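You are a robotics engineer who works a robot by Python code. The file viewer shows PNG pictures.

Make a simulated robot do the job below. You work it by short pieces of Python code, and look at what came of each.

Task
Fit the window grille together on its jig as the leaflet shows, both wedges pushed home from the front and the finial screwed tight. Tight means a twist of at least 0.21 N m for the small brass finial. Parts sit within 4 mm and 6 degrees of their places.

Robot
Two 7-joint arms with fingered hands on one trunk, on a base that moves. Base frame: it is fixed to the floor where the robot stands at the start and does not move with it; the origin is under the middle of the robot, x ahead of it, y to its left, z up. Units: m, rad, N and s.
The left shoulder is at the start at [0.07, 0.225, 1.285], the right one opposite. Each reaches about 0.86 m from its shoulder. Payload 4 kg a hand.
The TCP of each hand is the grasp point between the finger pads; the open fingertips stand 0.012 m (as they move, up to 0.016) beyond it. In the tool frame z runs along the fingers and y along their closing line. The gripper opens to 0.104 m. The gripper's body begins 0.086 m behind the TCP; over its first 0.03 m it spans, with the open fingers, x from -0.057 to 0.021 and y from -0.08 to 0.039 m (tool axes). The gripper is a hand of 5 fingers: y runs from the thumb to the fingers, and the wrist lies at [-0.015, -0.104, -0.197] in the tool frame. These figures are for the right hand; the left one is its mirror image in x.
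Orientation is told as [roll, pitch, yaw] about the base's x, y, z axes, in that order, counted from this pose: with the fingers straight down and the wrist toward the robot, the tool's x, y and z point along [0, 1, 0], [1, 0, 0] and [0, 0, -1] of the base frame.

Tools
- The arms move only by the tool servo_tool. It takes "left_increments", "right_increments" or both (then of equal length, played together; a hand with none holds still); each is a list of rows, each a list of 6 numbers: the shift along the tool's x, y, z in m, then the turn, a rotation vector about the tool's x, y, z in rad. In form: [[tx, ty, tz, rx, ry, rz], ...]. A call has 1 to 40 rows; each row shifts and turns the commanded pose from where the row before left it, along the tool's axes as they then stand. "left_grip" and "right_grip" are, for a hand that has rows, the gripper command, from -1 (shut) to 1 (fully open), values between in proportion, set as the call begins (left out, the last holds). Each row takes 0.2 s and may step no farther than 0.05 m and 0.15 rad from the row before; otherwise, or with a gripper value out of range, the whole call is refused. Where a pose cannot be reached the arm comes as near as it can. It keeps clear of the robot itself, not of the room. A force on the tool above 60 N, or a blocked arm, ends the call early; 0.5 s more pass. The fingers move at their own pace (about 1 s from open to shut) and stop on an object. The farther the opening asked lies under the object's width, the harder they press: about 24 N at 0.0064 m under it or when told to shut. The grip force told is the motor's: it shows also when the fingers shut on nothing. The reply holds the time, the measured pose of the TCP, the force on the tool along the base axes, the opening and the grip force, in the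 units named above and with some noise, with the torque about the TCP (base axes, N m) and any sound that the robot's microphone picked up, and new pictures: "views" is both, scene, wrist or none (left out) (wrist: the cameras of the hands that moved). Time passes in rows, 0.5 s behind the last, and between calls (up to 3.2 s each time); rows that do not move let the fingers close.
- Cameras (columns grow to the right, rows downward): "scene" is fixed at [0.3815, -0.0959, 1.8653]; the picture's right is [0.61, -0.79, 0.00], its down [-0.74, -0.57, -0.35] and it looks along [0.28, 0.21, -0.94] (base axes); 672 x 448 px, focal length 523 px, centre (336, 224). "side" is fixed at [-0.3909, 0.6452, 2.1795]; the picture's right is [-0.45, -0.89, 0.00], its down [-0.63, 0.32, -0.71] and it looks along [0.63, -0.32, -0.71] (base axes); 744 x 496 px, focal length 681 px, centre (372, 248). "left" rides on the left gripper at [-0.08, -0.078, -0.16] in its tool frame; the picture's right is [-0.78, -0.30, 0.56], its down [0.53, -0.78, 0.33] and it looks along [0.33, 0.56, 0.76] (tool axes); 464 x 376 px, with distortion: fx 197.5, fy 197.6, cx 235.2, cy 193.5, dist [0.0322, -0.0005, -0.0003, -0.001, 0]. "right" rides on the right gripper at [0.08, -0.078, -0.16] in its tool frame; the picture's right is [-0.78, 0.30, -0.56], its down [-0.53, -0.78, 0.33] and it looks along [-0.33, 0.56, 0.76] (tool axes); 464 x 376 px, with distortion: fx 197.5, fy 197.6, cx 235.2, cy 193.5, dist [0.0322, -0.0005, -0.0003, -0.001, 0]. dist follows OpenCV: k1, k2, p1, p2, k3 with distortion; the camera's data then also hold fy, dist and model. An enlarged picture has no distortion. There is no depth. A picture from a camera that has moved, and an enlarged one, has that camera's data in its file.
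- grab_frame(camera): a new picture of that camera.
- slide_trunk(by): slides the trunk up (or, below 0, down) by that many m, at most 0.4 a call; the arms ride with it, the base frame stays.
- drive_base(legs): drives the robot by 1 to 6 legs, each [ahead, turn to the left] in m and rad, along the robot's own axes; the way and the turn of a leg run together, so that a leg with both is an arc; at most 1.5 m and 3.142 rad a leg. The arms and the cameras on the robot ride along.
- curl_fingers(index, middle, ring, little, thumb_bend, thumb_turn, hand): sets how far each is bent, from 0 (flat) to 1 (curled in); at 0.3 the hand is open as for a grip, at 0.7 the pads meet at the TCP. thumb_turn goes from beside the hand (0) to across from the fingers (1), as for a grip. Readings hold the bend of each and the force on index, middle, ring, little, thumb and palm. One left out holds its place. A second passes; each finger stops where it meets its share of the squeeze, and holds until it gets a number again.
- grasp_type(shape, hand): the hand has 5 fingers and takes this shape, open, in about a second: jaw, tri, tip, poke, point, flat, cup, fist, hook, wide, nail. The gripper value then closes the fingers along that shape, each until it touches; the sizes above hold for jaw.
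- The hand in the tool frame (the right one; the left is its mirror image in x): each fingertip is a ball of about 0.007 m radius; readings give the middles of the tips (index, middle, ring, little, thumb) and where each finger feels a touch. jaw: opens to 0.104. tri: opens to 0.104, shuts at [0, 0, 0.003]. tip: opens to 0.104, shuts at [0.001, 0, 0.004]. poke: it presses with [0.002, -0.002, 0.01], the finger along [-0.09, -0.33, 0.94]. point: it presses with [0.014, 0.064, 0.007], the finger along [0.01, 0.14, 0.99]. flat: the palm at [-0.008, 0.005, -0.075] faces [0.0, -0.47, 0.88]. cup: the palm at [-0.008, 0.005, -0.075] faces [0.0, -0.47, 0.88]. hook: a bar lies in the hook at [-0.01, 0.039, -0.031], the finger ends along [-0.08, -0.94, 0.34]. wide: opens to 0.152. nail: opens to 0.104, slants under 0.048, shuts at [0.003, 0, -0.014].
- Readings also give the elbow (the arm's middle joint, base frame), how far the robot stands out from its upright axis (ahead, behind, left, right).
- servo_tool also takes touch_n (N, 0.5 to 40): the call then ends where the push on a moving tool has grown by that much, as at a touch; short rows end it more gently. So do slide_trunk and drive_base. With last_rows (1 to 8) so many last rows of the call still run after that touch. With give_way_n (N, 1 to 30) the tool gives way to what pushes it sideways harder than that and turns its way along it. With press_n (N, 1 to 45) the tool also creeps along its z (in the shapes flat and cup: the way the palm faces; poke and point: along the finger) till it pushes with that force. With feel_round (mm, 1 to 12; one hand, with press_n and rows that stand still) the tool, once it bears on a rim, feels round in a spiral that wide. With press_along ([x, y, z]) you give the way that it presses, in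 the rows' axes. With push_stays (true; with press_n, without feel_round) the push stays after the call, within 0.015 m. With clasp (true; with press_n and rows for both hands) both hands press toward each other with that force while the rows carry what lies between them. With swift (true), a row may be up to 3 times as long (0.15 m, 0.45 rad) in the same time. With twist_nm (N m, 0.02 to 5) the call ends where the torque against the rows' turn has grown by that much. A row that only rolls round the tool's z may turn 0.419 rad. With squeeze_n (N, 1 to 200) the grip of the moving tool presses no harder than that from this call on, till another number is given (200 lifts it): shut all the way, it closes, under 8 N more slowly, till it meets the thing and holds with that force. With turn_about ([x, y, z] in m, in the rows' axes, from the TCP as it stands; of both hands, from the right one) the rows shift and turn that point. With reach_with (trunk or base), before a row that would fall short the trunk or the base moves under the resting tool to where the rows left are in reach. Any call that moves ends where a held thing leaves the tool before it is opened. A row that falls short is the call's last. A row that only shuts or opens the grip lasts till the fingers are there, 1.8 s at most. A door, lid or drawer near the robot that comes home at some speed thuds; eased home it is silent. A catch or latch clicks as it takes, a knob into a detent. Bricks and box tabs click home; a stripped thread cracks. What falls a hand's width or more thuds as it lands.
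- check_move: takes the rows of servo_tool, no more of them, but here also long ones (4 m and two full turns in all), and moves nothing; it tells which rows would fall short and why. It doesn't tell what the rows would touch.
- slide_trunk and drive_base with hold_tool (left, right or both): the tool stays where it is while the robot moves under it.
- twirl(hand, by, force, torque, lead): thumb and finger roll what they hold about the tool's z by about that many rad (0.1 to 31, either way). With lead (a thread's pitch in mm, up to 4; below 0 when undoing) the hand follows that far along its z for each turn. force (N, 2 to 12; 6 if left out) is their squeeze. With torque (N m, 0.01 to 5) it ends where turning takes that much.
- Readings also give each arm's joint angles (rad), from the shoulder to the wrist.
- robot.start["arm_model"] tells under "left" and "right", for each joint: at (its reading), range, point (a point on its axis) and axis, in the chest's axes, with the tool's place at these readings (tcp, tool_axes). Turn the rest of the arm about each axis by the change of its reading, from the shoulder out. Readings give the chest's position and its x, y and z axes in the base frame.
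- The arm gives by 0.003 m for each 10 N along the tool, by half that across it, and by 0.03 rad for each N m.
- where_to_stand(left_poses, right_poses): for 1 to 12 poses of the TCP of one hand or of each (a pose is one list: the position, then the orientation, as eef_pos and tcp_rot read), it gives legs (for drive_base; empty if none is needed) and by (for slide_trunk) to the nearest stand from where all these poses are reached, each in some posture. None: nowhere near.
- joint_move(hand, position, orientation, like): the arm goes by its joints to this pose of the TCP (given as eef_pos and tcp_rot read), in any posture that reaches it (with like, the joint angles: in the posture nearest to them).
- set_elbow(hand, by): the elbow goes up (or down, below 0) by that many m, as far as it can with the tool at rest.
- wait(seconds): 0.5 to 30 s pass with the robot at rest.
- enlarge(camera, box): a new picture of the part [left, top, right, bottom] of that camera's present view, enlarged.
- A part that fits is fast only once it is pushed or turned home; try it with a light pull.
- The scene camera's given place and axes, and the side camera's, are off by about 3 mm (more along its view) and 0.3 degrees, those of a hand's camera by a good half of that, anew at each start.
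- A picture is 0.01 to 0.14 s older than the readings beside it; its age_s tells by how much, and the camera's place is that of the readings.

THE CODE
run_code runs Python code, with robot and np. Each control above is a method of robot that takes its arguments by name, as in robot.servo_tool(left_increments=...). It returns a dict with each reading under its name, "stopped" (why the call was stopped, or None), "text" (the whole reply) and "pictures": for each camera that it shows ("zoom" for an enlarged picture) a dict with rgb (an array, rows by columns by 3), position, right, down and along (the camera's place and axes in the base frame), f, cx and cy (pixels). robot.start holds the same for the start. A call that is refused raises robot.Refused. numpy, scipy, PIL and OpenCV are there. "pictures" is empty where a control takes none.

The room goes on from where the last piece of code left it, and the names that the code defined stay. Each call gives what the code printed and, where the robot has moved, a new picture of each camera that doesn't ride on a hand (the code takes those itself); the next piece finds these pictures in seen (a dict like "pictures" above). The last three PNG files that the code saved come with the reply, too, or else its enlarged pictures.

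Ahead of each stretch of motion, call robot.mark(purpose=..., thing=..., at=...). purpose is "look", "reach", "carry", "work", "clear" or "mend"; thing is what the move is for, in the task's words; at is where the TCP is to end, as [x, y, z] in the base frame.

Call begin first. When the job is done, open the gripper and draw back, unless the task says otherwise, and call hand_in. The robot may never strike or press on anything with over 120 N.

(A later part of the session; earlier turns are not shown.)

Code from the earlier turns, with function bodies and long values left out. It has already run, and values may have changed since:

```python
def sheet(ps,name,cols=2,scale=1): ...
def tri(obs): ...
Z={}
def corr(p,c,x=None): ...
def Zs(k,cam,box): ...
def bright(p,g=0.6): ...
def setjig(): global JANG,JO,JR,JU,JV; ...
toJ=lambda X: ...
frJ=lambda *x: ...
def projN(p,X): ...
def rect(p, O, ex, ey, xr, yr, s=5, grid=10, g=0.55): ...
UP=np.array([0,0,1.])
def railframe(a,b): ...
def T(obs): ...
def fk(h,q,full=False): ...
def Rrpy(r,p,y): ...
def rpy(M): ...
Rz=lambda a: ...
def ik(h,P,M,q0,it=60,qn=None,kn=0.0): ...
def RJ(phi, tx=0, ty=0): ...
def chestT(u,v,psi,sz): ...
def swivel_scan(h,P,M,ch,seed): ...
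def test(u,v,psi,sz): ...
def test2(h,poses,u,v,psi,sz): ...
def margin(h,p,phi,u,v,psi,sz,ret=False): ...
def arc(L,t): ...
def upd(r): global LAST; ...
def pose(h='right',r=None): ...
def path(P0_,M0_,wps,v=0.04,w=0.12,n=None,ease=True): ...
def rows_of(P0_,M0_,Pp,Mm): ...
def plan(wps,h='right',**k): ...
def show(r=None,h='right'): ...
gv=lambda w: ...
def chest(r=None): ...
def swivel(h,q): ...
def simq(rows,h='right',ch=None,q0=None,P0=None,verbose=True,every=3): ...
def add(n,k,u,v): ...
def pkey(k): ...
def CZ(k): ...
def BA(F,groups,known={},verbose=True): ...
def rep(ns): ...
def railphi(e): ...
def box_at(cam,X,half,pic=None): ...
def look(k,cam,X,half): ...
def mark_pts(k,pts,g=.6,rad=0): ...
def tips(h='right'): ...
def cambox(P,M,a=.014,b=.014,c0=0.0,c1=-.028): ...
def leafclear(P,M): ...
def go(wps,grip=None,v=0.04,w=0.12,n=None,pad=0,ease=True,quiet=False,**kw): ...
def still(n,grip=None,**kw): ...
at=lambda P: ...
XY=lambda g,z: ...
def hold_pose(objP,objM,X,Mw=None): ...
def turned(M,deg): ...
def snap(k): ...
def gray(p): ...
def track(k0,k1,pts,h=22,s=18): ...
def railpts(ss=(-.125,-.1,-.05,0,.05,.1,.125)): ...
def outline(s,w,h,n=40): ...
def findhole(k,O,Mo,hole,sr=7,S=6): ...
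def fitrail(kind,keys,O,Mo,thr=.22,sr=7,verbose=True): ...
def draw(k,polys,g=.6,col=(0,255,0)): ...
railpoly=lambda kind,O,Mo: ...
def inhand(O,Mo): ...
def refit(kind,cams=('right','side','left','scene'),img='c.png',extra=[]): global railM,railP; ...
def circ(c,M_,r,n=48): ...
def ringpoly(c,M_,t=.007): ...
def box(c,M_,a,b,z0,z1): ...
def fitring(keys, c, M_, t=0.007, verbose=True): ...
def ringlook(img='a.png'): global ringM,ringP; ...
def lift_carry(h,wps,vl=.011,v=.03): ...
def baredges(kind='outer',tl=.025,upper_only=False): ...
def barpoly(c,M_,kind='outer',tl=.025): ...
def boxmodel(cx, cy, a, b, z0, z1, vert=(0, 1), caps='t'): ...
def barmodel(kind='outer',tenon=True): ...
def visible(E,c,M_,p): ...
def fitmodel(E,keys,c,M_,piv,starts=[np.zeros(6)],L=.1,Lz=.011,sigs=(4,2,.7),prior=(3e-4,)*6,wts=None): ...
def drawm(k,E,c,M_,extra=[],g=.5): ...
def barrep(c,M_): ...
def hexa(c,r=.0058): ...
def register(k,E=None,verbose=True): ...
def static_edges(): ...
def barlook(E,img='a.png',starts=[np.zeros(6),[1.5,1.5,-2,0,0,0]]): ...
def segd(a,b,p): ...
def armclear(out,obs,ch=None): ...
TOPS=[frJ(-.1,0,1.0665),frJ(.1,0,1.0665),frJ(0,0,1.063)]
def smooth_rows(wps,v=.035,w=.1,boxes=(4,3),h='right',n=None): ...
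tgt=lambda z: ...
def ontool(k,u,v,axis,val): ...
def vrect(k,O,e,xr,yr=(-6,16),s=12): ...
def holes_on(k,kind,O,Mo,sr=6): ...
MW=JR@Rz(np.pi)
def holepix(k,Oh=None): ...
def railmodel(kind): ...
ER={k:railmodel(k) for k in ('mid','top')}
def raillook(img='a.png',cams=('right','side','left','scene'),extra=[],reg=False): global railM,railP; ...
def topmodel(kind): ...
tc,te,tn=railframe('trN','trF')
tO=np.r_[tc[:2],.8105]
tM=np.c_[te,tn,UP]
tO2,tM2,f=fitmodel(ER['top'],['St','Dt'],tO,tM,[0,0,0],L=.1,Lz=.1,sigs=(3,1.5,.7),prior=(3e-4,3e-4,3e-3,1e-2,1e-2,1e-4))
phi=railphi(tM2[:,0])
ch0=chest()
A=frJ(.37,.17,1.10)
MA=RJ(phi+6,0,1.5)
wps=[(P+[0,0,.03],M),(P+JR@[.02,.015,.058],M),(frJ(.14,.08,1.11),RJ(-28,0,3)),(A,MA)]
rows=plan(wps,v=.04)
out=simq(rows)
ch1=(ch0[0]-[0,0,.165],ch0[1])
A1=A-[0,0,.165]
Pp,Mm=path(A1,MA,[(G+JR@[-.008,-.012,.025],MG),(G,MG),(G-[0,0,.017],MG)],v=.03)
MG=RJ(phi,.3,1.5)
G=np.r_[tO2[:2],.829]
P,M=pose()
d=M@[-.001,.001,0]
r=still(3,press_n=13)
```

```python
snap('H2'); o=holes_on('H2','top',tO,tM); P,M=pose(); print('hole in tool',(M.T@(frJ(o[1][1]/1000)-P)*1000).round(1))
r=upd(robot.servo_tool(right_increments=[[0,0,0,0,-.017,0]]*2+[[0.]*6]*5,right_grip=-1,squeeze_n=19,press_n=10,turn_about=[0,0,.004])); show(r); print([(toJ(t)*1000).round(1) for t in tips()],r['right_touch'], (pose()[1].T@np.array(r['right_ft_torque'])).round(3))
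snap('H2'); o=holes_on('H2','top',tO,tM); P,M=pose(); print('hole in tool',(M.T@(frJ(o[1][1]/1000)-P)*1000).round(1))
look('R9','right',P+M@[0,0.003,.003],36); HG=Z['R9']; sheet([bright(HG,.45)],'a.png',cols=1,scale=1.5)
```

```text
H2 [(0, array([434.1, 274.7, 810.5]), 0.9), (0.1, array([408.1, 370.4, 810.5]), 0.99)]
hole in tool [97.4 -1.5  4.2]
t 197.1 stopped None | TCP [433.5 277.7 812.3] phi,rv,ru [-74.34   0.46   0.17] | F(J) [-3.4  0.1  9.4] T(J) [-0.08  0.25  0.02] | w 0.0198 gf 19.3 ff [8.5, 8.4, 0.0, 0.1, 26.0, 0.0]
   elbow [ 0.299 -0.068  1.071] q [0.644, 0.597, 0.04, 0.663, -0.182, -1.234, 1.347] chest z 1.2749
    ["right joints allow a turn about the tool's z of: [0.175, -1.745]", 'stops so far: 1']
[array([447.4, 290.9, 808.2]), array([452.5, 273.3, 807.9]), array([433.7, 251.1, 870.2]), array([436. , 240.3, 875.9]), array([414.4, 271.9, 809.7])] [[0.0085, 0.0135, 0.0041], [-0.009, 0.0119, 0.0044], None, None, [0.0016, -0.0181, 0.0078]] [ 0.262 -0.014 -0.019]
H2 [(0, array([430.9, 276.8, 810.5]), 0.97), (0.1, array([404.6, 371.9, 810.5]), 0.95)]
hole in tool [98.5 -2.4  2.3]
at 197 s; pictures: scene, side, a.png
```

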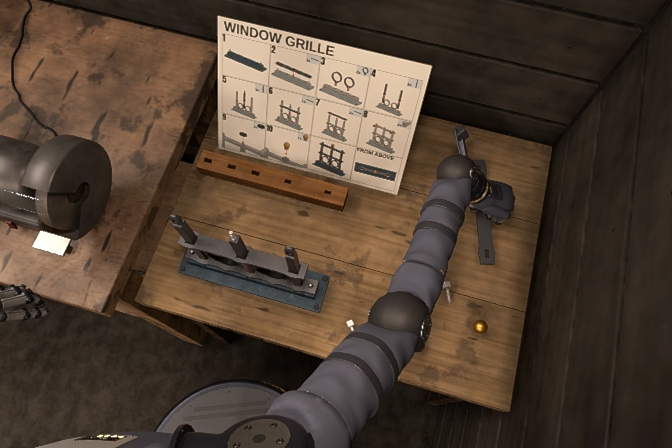

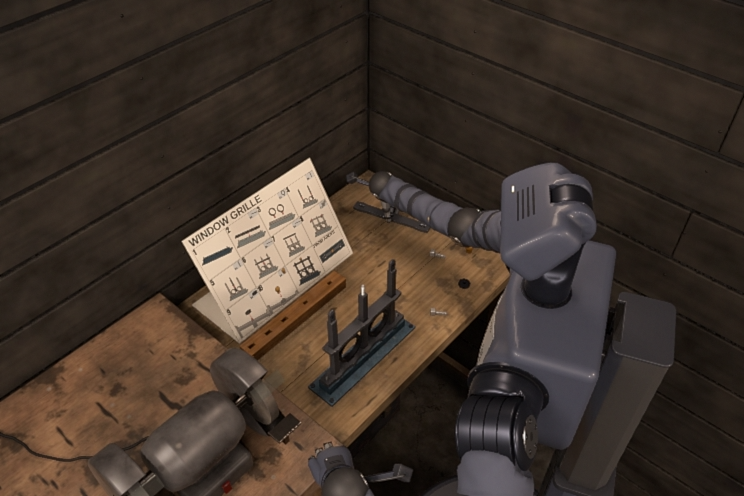

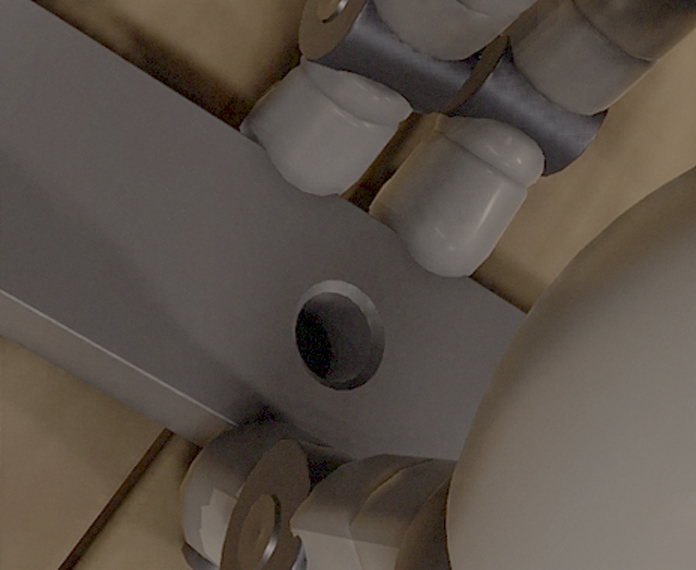

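```python
KIND='top'
railP,railM=inhand(frJ(.4309,.2768,.8105),tM2); print(railP)
robot.mark(purpose='carry',thing='top rail',at=at(frJ(0,0,1.046)))
P,M=pose()
r=go([(P+[0,0,.028],M)],v=.008,pad=1); print(r['right_fingertips'],r['right_touch'])
O,Mo=raillook(cams=('right','side','scene'))
P,M=pose(); look('R9','right',P+M@[0,0.003,.003],36); look('D9','side',P,12); sheet([bright(HG,.45),bright(Z['R9'],.45),bright(Z['D9'],.45)],'b.png',cols=3,scale=.88)
```

```text
[-0.0002 -0.0028  0.0018]
t 199.3 stopped None | TCP [434.2 277.  834.4] phi,rv,ru [-74.69   0.02  -0.36] | F(J) [-0.3 -0.2 -4.4] T(J) [ 0.02 -0.03 -0.01] | w 0.0182 gf 19.0 ff [9.1, 9.4, 0.1, 0.1, 18.5, 0.0]
   elbow [ 0.305 -0.072  1.067] q [0.618, 0.611, 0.054, 0.775, -0.175, -1.328, 1.323] chest z 1.2751
    ["right joints allow a turn about the tool's z of: [0.349, -1.745]", 'stops so far: 1']
[[0.0088, 0.0178, 0.0033], [-0.0082, 0.0178, 0.0041], [-0.026, -0.0044, -0.0666], [-0.0377, -0.0058, -0.07], [-0.0002, -0.0179, 0.0029]] [[0.0086, 0.0133, 0.0043], [-0.008, 0.0124, 0.0049], None, None, [0.0002, -0.0153, 0.0031]]
-1.33 in hand [-1.4 -1.1  3.2] shift [-1.3  1.7  1.3] deg [-1.06 -1.7   0.94]
centre [433.6 275.3 831.2] holes [406.  371.4 833.3] [461.2 179.2 829.2] roll -1.6
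at 199 s; pictures: scene, side, a.png, b.png
```

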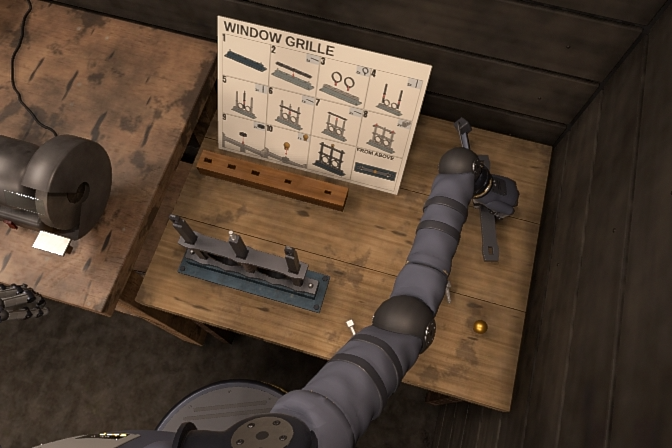

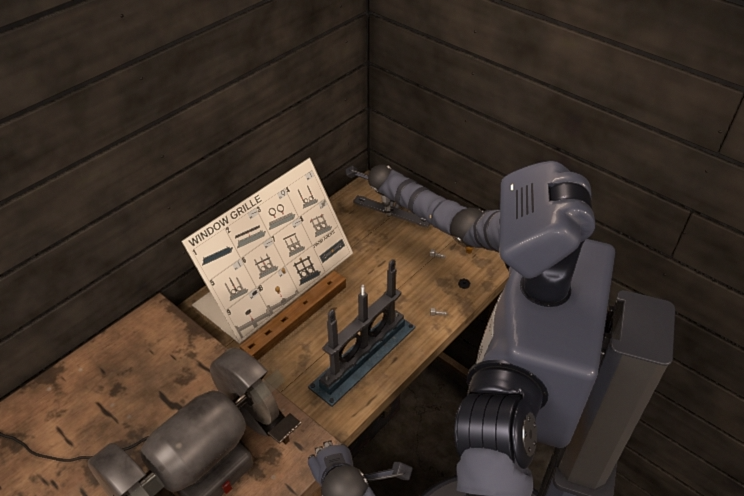

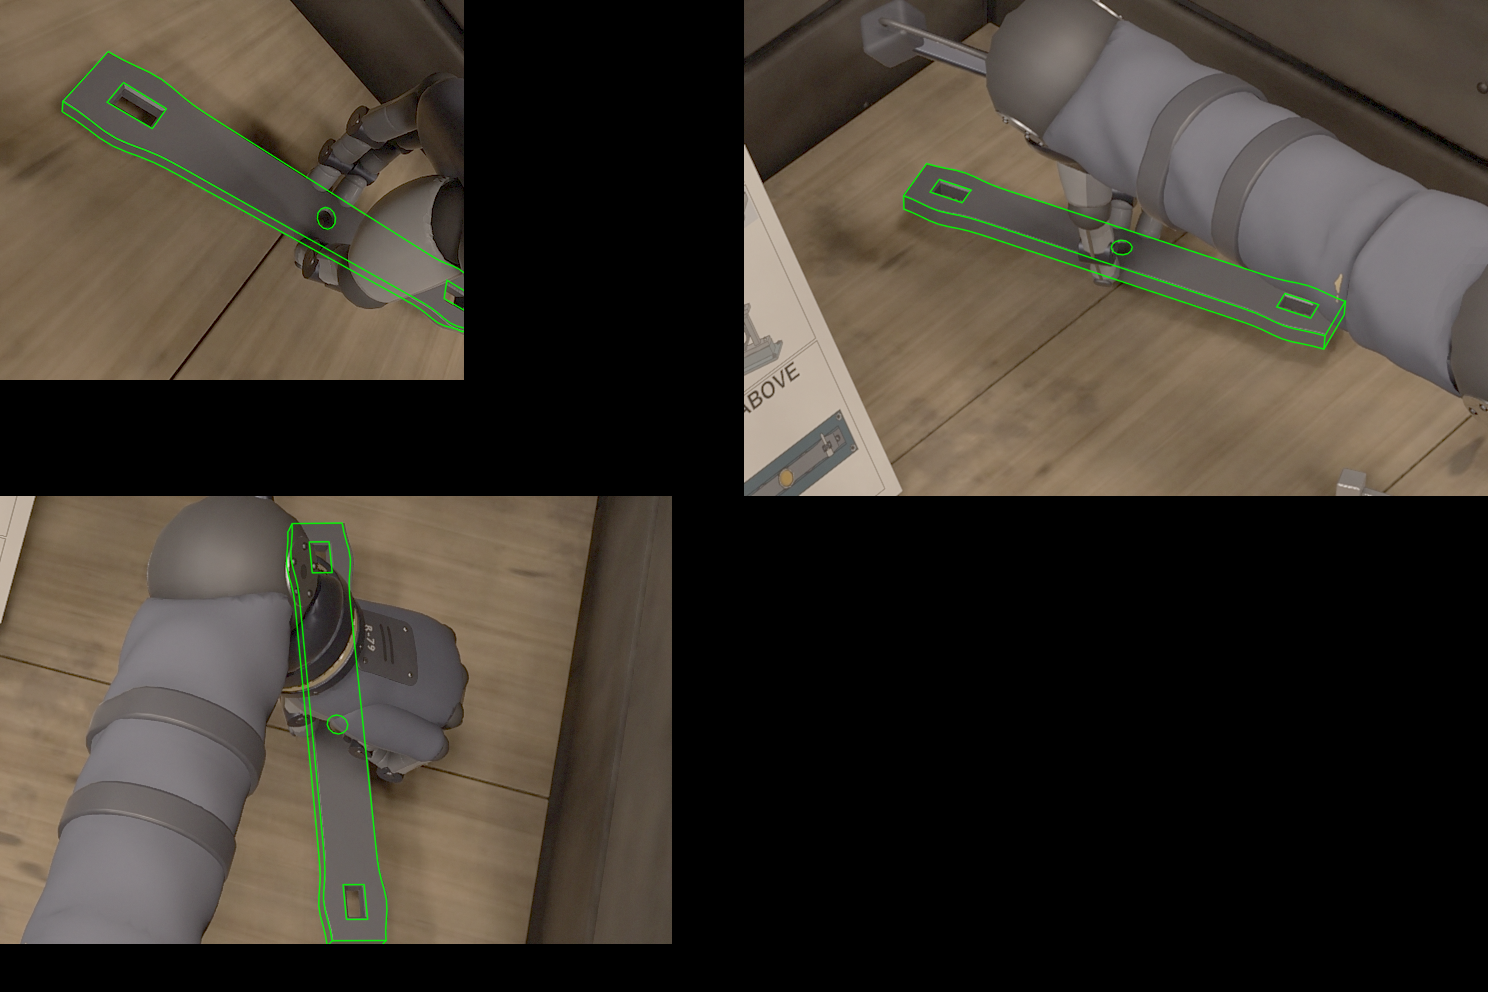

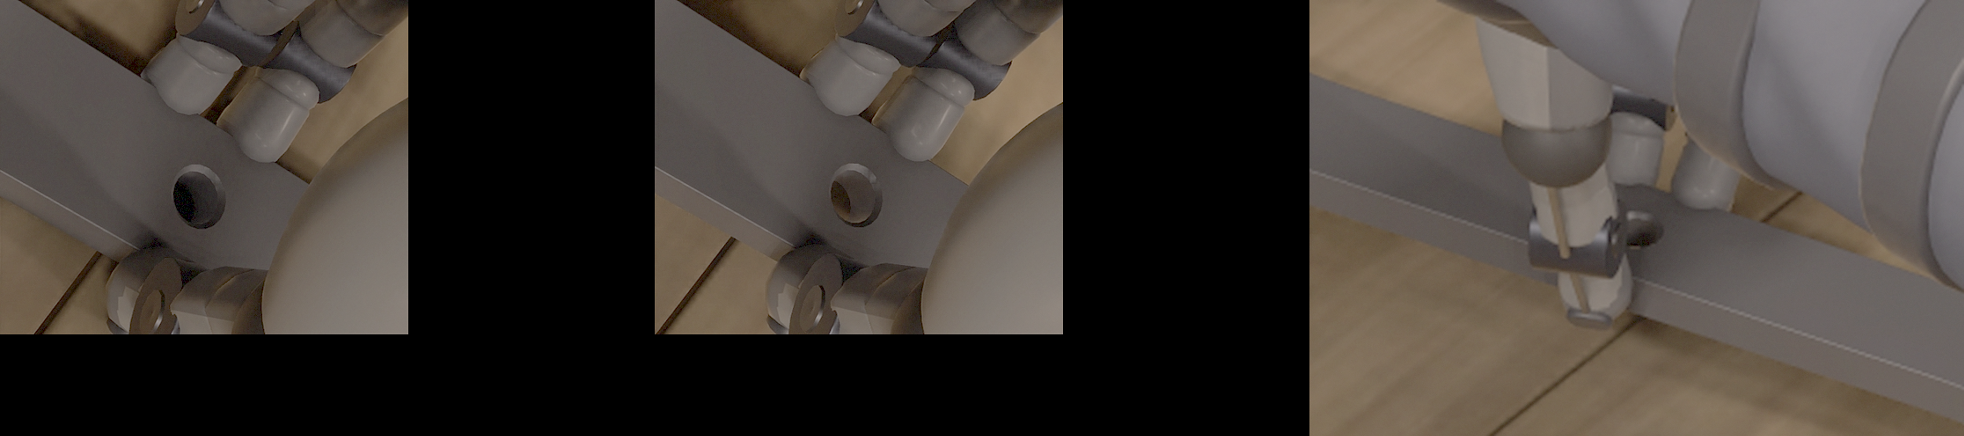

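```python
PT,MT=hold_pose(railP,railM,frJ(.0004,.0001,1.083),MW); print(toJ(PT))
P,M=pose(); A=frJ(.35,.15,.937); MA=turned(MT,-60)
rows=smooth_rows([(P+JR@[-.02,-.035,.035],turned(MT,-72)),(A,MA)],v=.03,w=.07,boxes=(3,)); out=simq(rows,every=5)
r=upd(robot.servo_tool(right_increments=rows)); show(r); print(r['right_touch'])
assert r['stopped'] is None and r['right_width']>.015
r=upd(robot.slide_trunk(by=.165)); show(r); print(r['right_touch'])
assert r['stopped'] is None and r['right_width']>.015
rows=smooth_rows([(PT+JR@[.06,.012,.018],turned(MT,-6)),(PT+JR@[.008,0,.014],MT),(PT,MT)],v=.03,w=.09,boxes=(3,2))
r=upd(robot.servo_tool(right_increments=rows+[[0.]*6])); show(r); print(r['right_touch'])
O,Mo=raillook()
```

```text
[-0.0011  0.0013  1.0861]
   0 tcp [0.431 0.271 0.84 ] elb [ 0.311 -0.078  1.06 ] umax 0.379 sw 29 q [ 0.58  0.61  0.07  0.86 -0.16 -1.38  1.31] err 0.0
   5 tcp [0.378 0.188 0.912] elb [ 0.349 -0.153  1.022] umax 0.456 sw 34 q [ 0.23  0.63  0.19  1.58 -0.03 -1.77  1.19] err 0.0
   8 tcp [0.35  0.15  0.937] elb [ 0.357 -0.178  1.015] umax 0.471 sw 35 q [ 0.13  0.63  0.21  1.82 -0.   -1.88  1.16] err 0.0
t 201.5 stopped None | TCP [351.  149.8 936.1] phi,rv,ru [-60.78   0.69  -2.29] | F(J) [ 0.4 -0.3 -5.8] T(J) [ 0.06 -0.01 -0.01] | w 0.0182 gf 18.6 ff [9.3, 9.3, 0.1, 0.1, 18.5, 0.0]
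   elbow [ 0.357 -0.177  1.013] q [0.131, 0.625, 0.216, 1.817, -0.005, -1.871, 1.154] chest z 1.2766
    ["right joints allow a turn about the tool's z of: [0.175, -4.189]", 'stops so far: 1']
[[0.0085, 0.0123, 0.0043], [-0.0086, 0.014, 0.0042], None, None, [-0.0002, -0.0146, 0.003]]
t 204.1 stopped None | TCP [ 351.7  150.  1101.1] phi,rv,ru [-60.72   0.68  -2.42] | F(J) [-0.4 -0.  -4.2] T(J) [ 0.01 -0.03  0.04] | w 0.0192 gf 19.4 ff [10.3, 9.4, 0.1, 0.0, 19.4, 0.0]
   elbow [ 0.358 -0.179  1.181] q [0.133, 0.63, 0.213, 1.815, 0.002, -1.874, 1.157] chest z 1.44
    ['stops so far: 1']
[[0.0094, 0.014, 0.0047], [-0.0104, 0.0134, 0.0038], None, None, [-0.0007, -0.0155, 0.0028]]
t 208.2 stopped stopped in row 18 (right hand): the held thing left the tool; the commanded pose is now the measured one | TCP [  -1.4    0.4 1090.2] phi,rv,ru [-0.77 -1.35 -1.79] | F(J) [-0.2  0.5 -0.4] T(J) [ 0.03 -0.01  0.  ] | w 0.0104 gf 19.0 ff [0.0, 0.0, 0.0, 0.1, 0.0, 0.0]
   elbow [ 0.255 -0.2    1.134] q [0.178, 0.328, -0.595, 2.246, -0.168, -1.888, 0.942] chest z 1.4408
    ["right joints allow a turn about the tool's z of: [0.524, -4.712]", 'heard: thud', 'stops so far: 1', 'stopped in row 18 (right hand): the held thing left the tool; the commanded pose is now the measured one']
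Traceback (most recent call last):
  File "code118", line 9, in <module>
    r=upd(robot.servo_tool(right_increments=rows+[[0.]*6])); show(r); print(r['right_touch'])
                                                                            ~^^^^^^^^^^^^^^^
KeyError: 'right_touch'
at 208 s; pictures: scene, side
```

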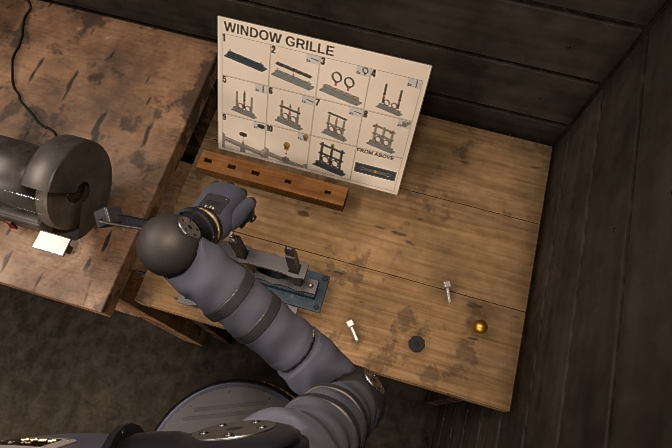

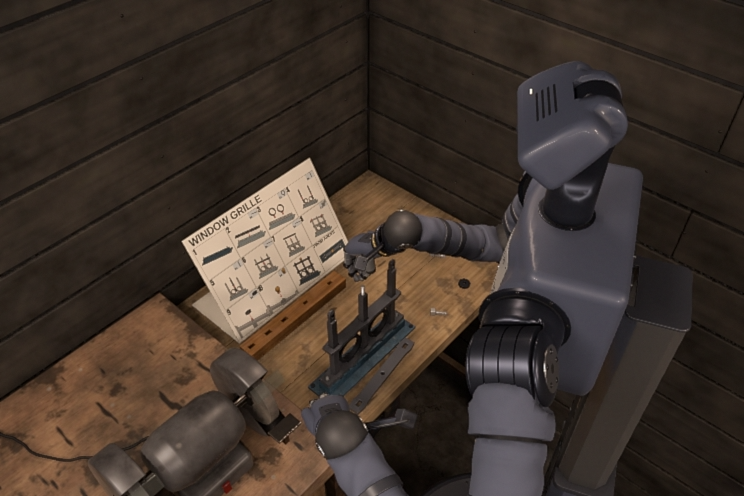

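```python
look('D5','side',frJ(0,-.04,.86),75); look('L5','left',frJ(0,-.05,.84),90); look('S5','scene',frJ(0,-.04,.83),90); look('R5','right',frJ(0,-.04,.82),90)
sheet([bright(Z[k],.55) for k in ['D5','L5','S5','R5']],'a.png',scale=1.25)
a=rect(CZ('D5'),frJ(0,0,.8105),JU,JV,(-190,190),(-130,60),s=4); b=rect(CZ('R5'),frJ(0,0,.8105),JU,JV,(-190,190),(-130,60),s=4)
sheet([a,b],'b.png',cols=1)
```

```text
at 208 s; pictures: a.png, b.png
```

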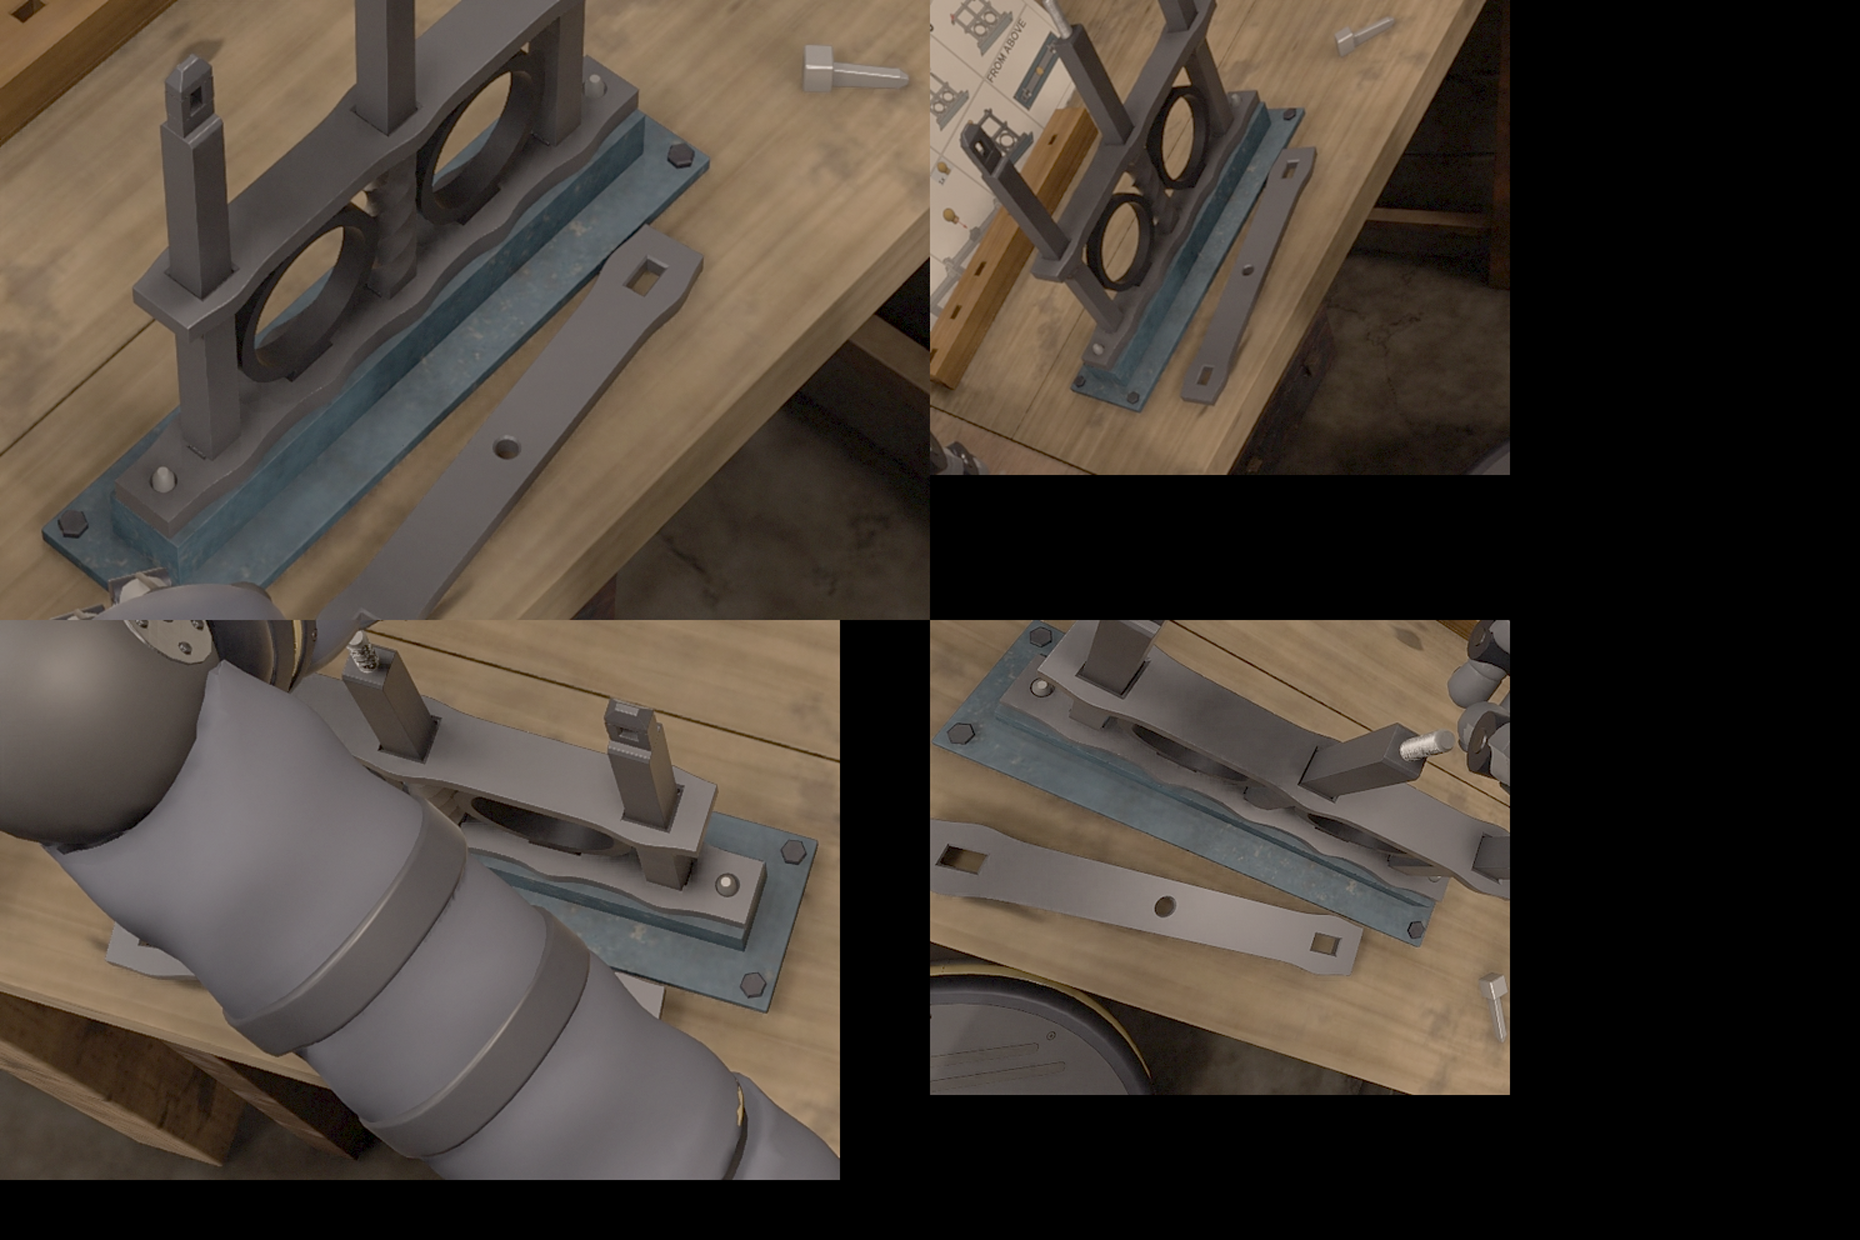

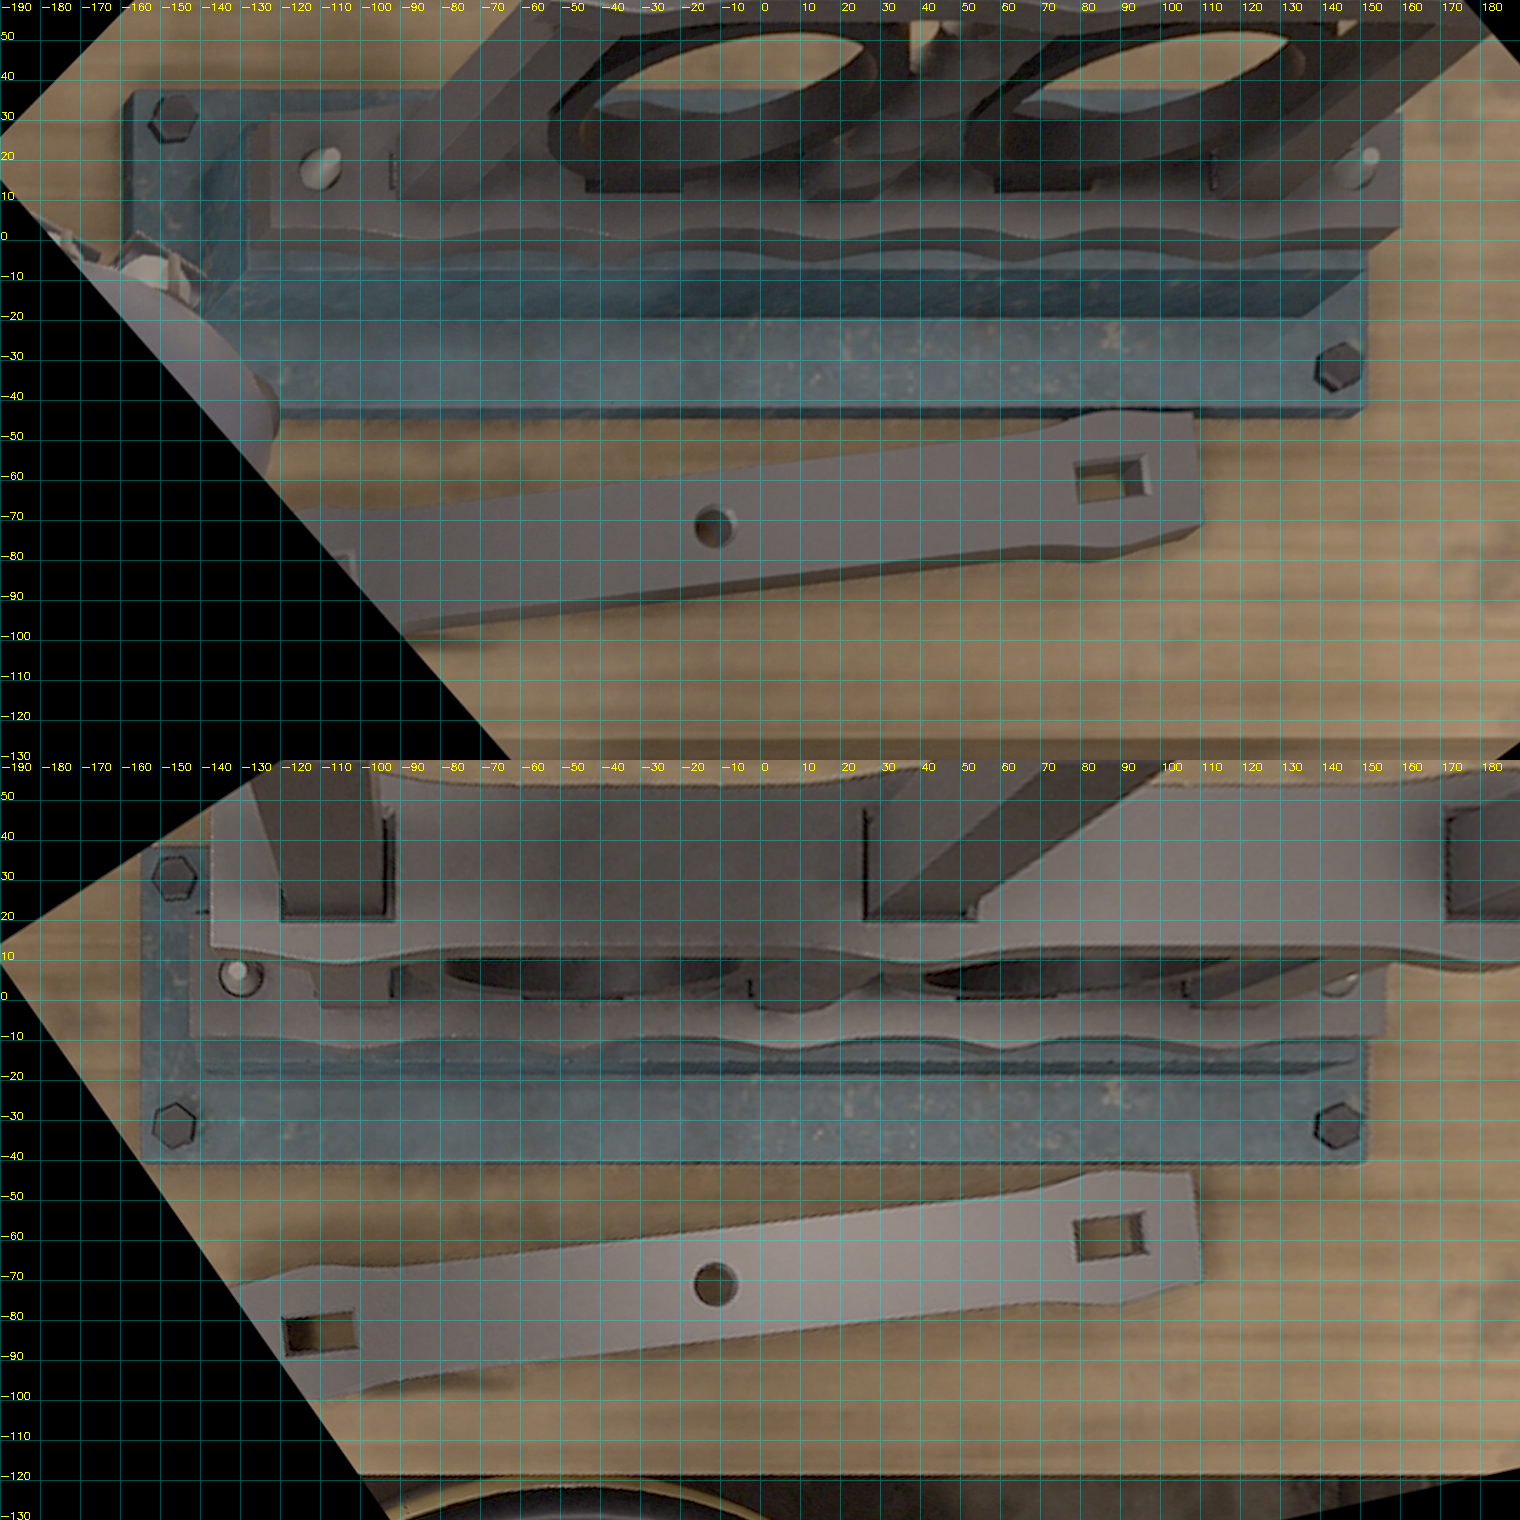

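```python
tO=frJ(-.0112,-.0712,.8105); tM=JR@Rz(np.radians(186.9))
tO2,tM2,f=fitmodel(ER['top'],['R5','D5','L5'],tO,tM,[0,0,0],L=.1,Lz=.1,sigs=(3,1.5,.7),prior=(3e-4,3e-4,1e-1,1e-1,1e-1,1e-4)); print(f,toJ(tO2)*1000,np.degrees(np.arctan2(-tM2[:,0]@JV,-tM2[:,0]@JU)))
# bench edge
sheet([rect(CZ(k),frJ(0,0,.8005),JU,JV,(-60,60),(-140,-100),s=8,grid=5) for k in ('R5','D5','L5','S5')],'a.png',cols=2)
HC=np.r_[tO2[:2],.8105]; MD=RJ(3,-10,22); tm=np.array([-.0081,.014,.0041]); B=HC+[0,0,.024]-MD@tm
P,M=pose()
wps=[(frJ(0,-.06,1.085),RJ(0,-5,6)),(np.r_[(B+JR@[0,-.008,0])[:2],1.0],RJ(2,-10,16)),(B+JR@[0,-.005,.05],MD),(B,MD)]
rows=plan(wps,v=.035); print(len(rows)); out=simq(rows,every=2)
print(robot.check_move(right_increments=rows)['text'])
MG=RJ(6.9,-6,0); G=frJ(-.008,-.110,.811)
w3=wps+[(B+JR@[0,-.04,-.018],MD),(G,MG),(G+JR@[0,.015,.15],RJ(2,-6,0)),(frJ(0,-.075,1.04),RJ(0,-6,0)),(frJ(0,-.045,1.095),RJ(0,-6,0)),(frJ(0,0,1.095),RJ(0,-6,0))]
rows3=plan(w3,v=.045); print(len(rows3)); out=simq(rows3,every=2); print(robot.check_move(right_increments=rows3)['text'])
```

```text
-2.0930666845617014 [-11.0476 -71.305  810.4955] 6.836602454656373
12
   0 tcp [-0.001 -0.011  1.09 ] elb [ 0.262 -0.209  1.131] umax 0.316 sw 24 q [ 0.14  0.34 -0.61  2.29 -0.19 -1.87  0.96] err 0.0
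   2 tcp [-0.    -0.061  1.085] elb [ 0.304 -0.261  1.132] umax 0.334 sw 20 q [-0.06  0.41 -0.72  2.43 -0.38 -1.71  1.11] err 0.0001
   4 tcp [-0.013 -0.09   1.03 ] elb [ 0.345 -0.301  1.147] umax 0.359 sw 15 q [-0.23  0.48 -0.8   2.33 -0.54 -1.37  1.33] err 0.0001
   6 tcp [-0.016 -0.094  0.965] elb [ 0.361 -0.312  1.156] umax 0.372 sw 17 q [-0.29  0.52 -0.8   2.12 -0.65 -1.08  1.55] err 0.0
   8 tcp [-0.016 -0.092  0.902] elb [ 0.357 -0.315  1.154] umax 0.367 sw 19 q [-0.3   0.5  -0.79  1.89 -0.75 -0.84  1.74] err 0.0
   10 tcp [-0.016 -0.088  0.848] elb [ 0.337 -0.318  1.144] umax 0.349 sw 19 q [-0.27  0.44 -0.78  1.67 -0.88 -0.7   1.89] err 0.0
   11 tcp [-0.016 -0.087  0.839] elb [ 0.333 -0.318  1.142] umax 0.345 sw 19 q [-0.27  0.43 -0.78  1.63 -0.9  -0.68  1.91] err 0.0
every row is in reach
right fingertips at the last pose, as now bent (base frame): [[0.425, 0.207, 0.839], [0.431, 0.192, 0.833], [0.425, 0.147, 0.881], [0.429, 0.135, 0.883], [0.417, 0.194, 0.837]]
25
   0 tcp [-0.001 -0.012  1.09 ] elb [ 0.263 -0.21   1.131] umax 0.316 sw 24 q [ 0.14  0.34 -0.61  2.29 -0.2  -1.87  0.97] err 0.0
   2 tcp [-0.    -0.064  1.083] elb [ 0.308 -0.264  1.133] umax 0.336 sw 20 q [-0.07  0.41 -0.73  2.43 -0.39 -1.69  1.12] err 0.0001
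   4 tcp [-0.016 -0.094  1.012] elb [ 0.352 -0.307  1.151] umax 0.364 sw 15 q [-0.26  0.5  -0.8   2.27 -0.59 -1.27  1.4 ] err 0.0
   6 tcp [-0.016 -0.093  0.938] elb [ 0.361 -0.314  1.156] umax 0.371 sw 18 q [-0.3   0.52 -0.8   2.03 -0.69 -0.97  1.63] err 0.0
   8 tcp [-0.016 -0.089  0.861] elb [ 0.343 -0.318  1.146] umax 0.354 sw 19 q [-0.28  0.46 -0.78  1.73 -0.84 -0.73  1.85] err 0.0
   10 tcp [-0.016 -0.127  0.82 ] elb [ 0.325 -0.345  1.141] umax 0.338 sw 2 q [-0.33  0.37 -0.79  1.58 -1.06 -0.68  2.  ] err 0.0
   12 tcp [-0.012 -0.119  0.813] elb [ 0.308 -0.336  1.133] umax 0.321 sw 3 q [-0.28  0.33 -0.81  1.58 -0.88 -0.84  1.71] err 0.0
   14 tcp [-0.008 -0.109  0.812] elb [ 0.288 -0.327  1.125] umax 0.3 sw 4 q [-0.22  0.28 -0.82  1.57 -0.79 -1.    1.5 ] err 0.0
   16 tcp [-0.008 -0.103  0.876] elb [ 0.3   -0.331  1.129] umax 0.316 sw 4 q [-0.26  0.31 -0.79  1.81 -0.71 -1.16  1.36] err 0.0
   18 tcp [-0.008 -0.094  0.966] elb [ 0.3   -0.331  1.129] umax 0.322 sw 4 q [-0.26  0.31 -0.77  2.1  -0.65 -1.4   1.18] err 0.0
   20 tcp [-0.    -0.076  1.037] elb [ 0.286 -0.316  1.124] umax 0.319 sw 7 q [-0.2   0.29 -0.72  2.3  -0.59 -1.6   1.02] err 0.0
   22 tcp [-0.    -0.039  1.095] elb [ 0.254 -0.276  1.117] umax 0.31 sw 12 q [-0.05  0.24 -0.63  2.38 -0.48 -1.77  0.86] err 0.0
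   24 tcp [0.    0.    1.095] elb [ 0.248 -0.252  1.119] umax 0.318 sw 15 q [ 0.03  0.24 -0.54  2.3  -0.39 -1.73  0.83] err 0.0
every row is in reach
right fingertips at the last pose, as now bent (base frame): [[0.512, 0.224, 1.092], [0.517, 0.206, 1.092], [0.502, 0.183, 1.152], [0.505, 0.173, 1.158], [0.503, 0.21, 1.093]]
at 208 s; pictures: scene, side, a.png
```

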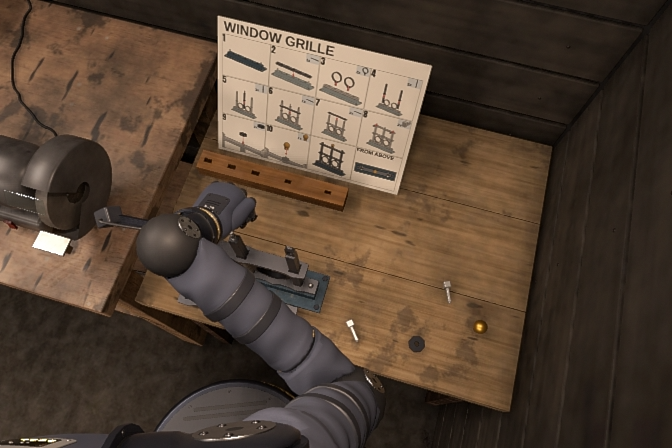

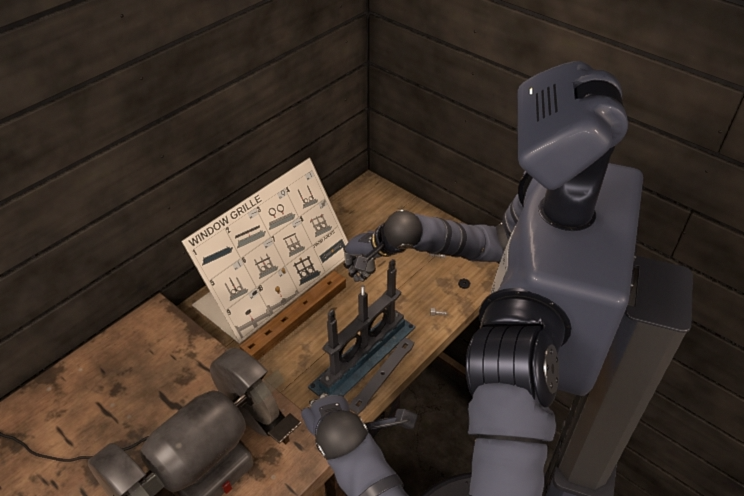

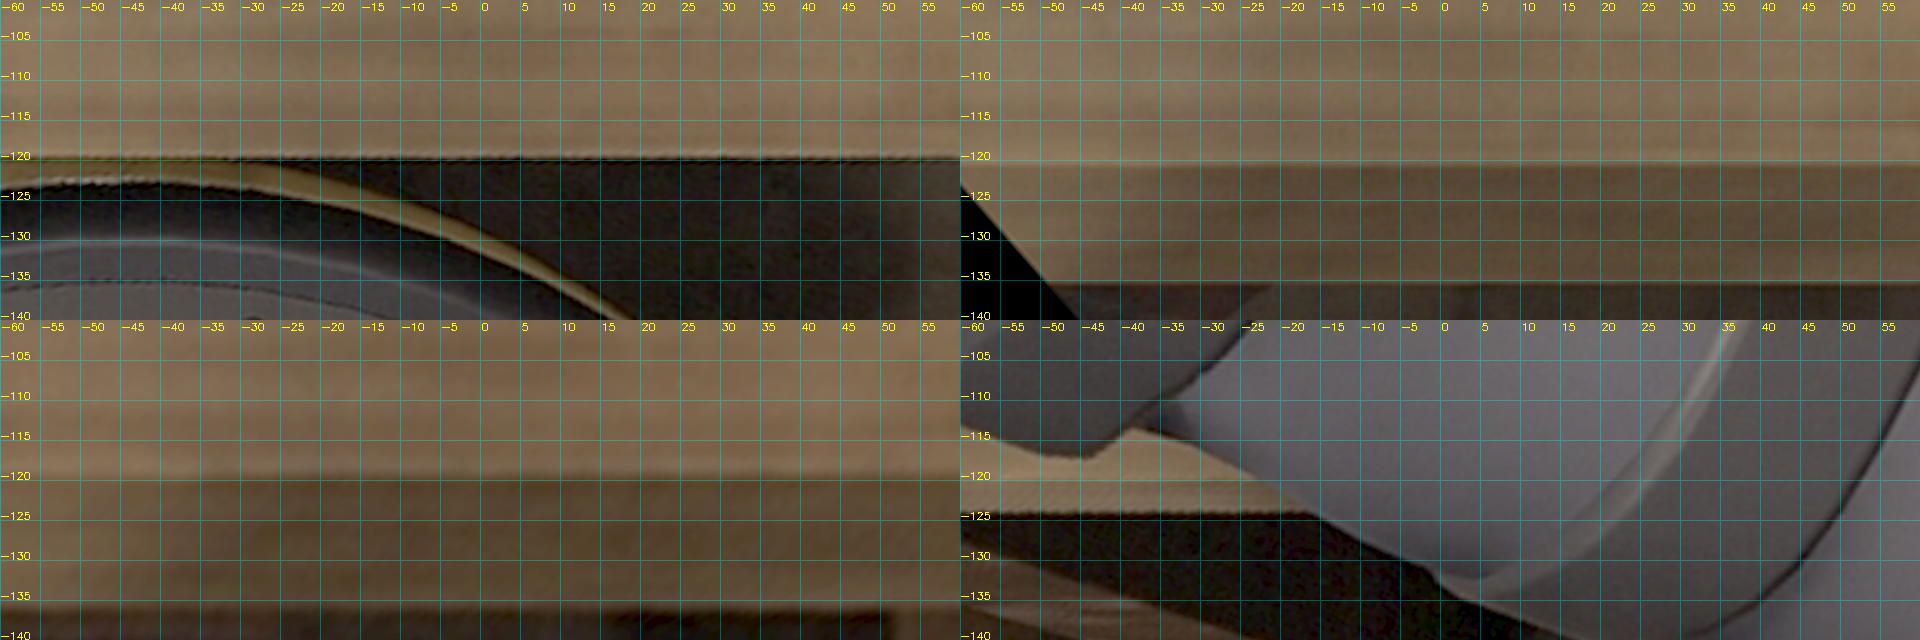

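```python
robot.mark(purpose='mend',thing='top rail',at=at(B-[0,0,.019]))
r=upd(robot.servo_tool(right_increments=rows,right_grip=gv(.014))); show(r); print(r['right_fingertips']); print([(toJ(t)*1000).round(1) for t in tips()])
snap('H2'); o=holes_on('H2','top',tO2,tM2)
look('R9','right',HC+[0,0,.01],60); look('L9','left',HC+[0,0,.02],40); look('D9','side',HC+[0,0,.02],30)
sheet([bright(Z[k],.5) for k in ['R9','L9','D9']],'a.png',cols=3,scale=.85)
```

```text
t 211.8 stopped None | TCP [-14.5 -85.8 839.1] phi,rv,ru [ 3.38 22.35  8.87] | F(J) [-0.4 -0.6 -1.2] T(J) [-0.01 -0.02  0.01] | w 0.0135 gf 0.1 ff [0.1, 0.0, 0.1, 0.0, 0.0, 0.0]
   elbow [ 0.336 -0.318  1.143] q [-0.262, 0.433, -0.784, 1.63, -0.901, -0.681, 1.918] chest z 1.4412
    ["right joints allow a turn about the tool's z of: [1.396, -2.618]", 'stops so far: 1']
[[0.009, 0.0143, 0.0041], [-0.0093, 0.0146, 0.0025], [-0.0243, -0.0069, -0.0549], [-0.0363, -0.0085, -0.0629], [0.0003, -0.0154, 0.0034]]
[array([-25.2, -72.2, 841.2]), array([ -7.7, -70. , 836. ]), array([ 29.2, -97.5, 879.2]), array([ 43.4, -98.8, 881.8]), array([ -15.2, -100.4,  833.4])]
H2 [(0, array([-10.7, -72.6, 810.5]), 0.74), (0.1, array([-109. ,  -84.6,  810.5]), 0.93)]
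at 212 s; pictures: scene, side, a.png
```

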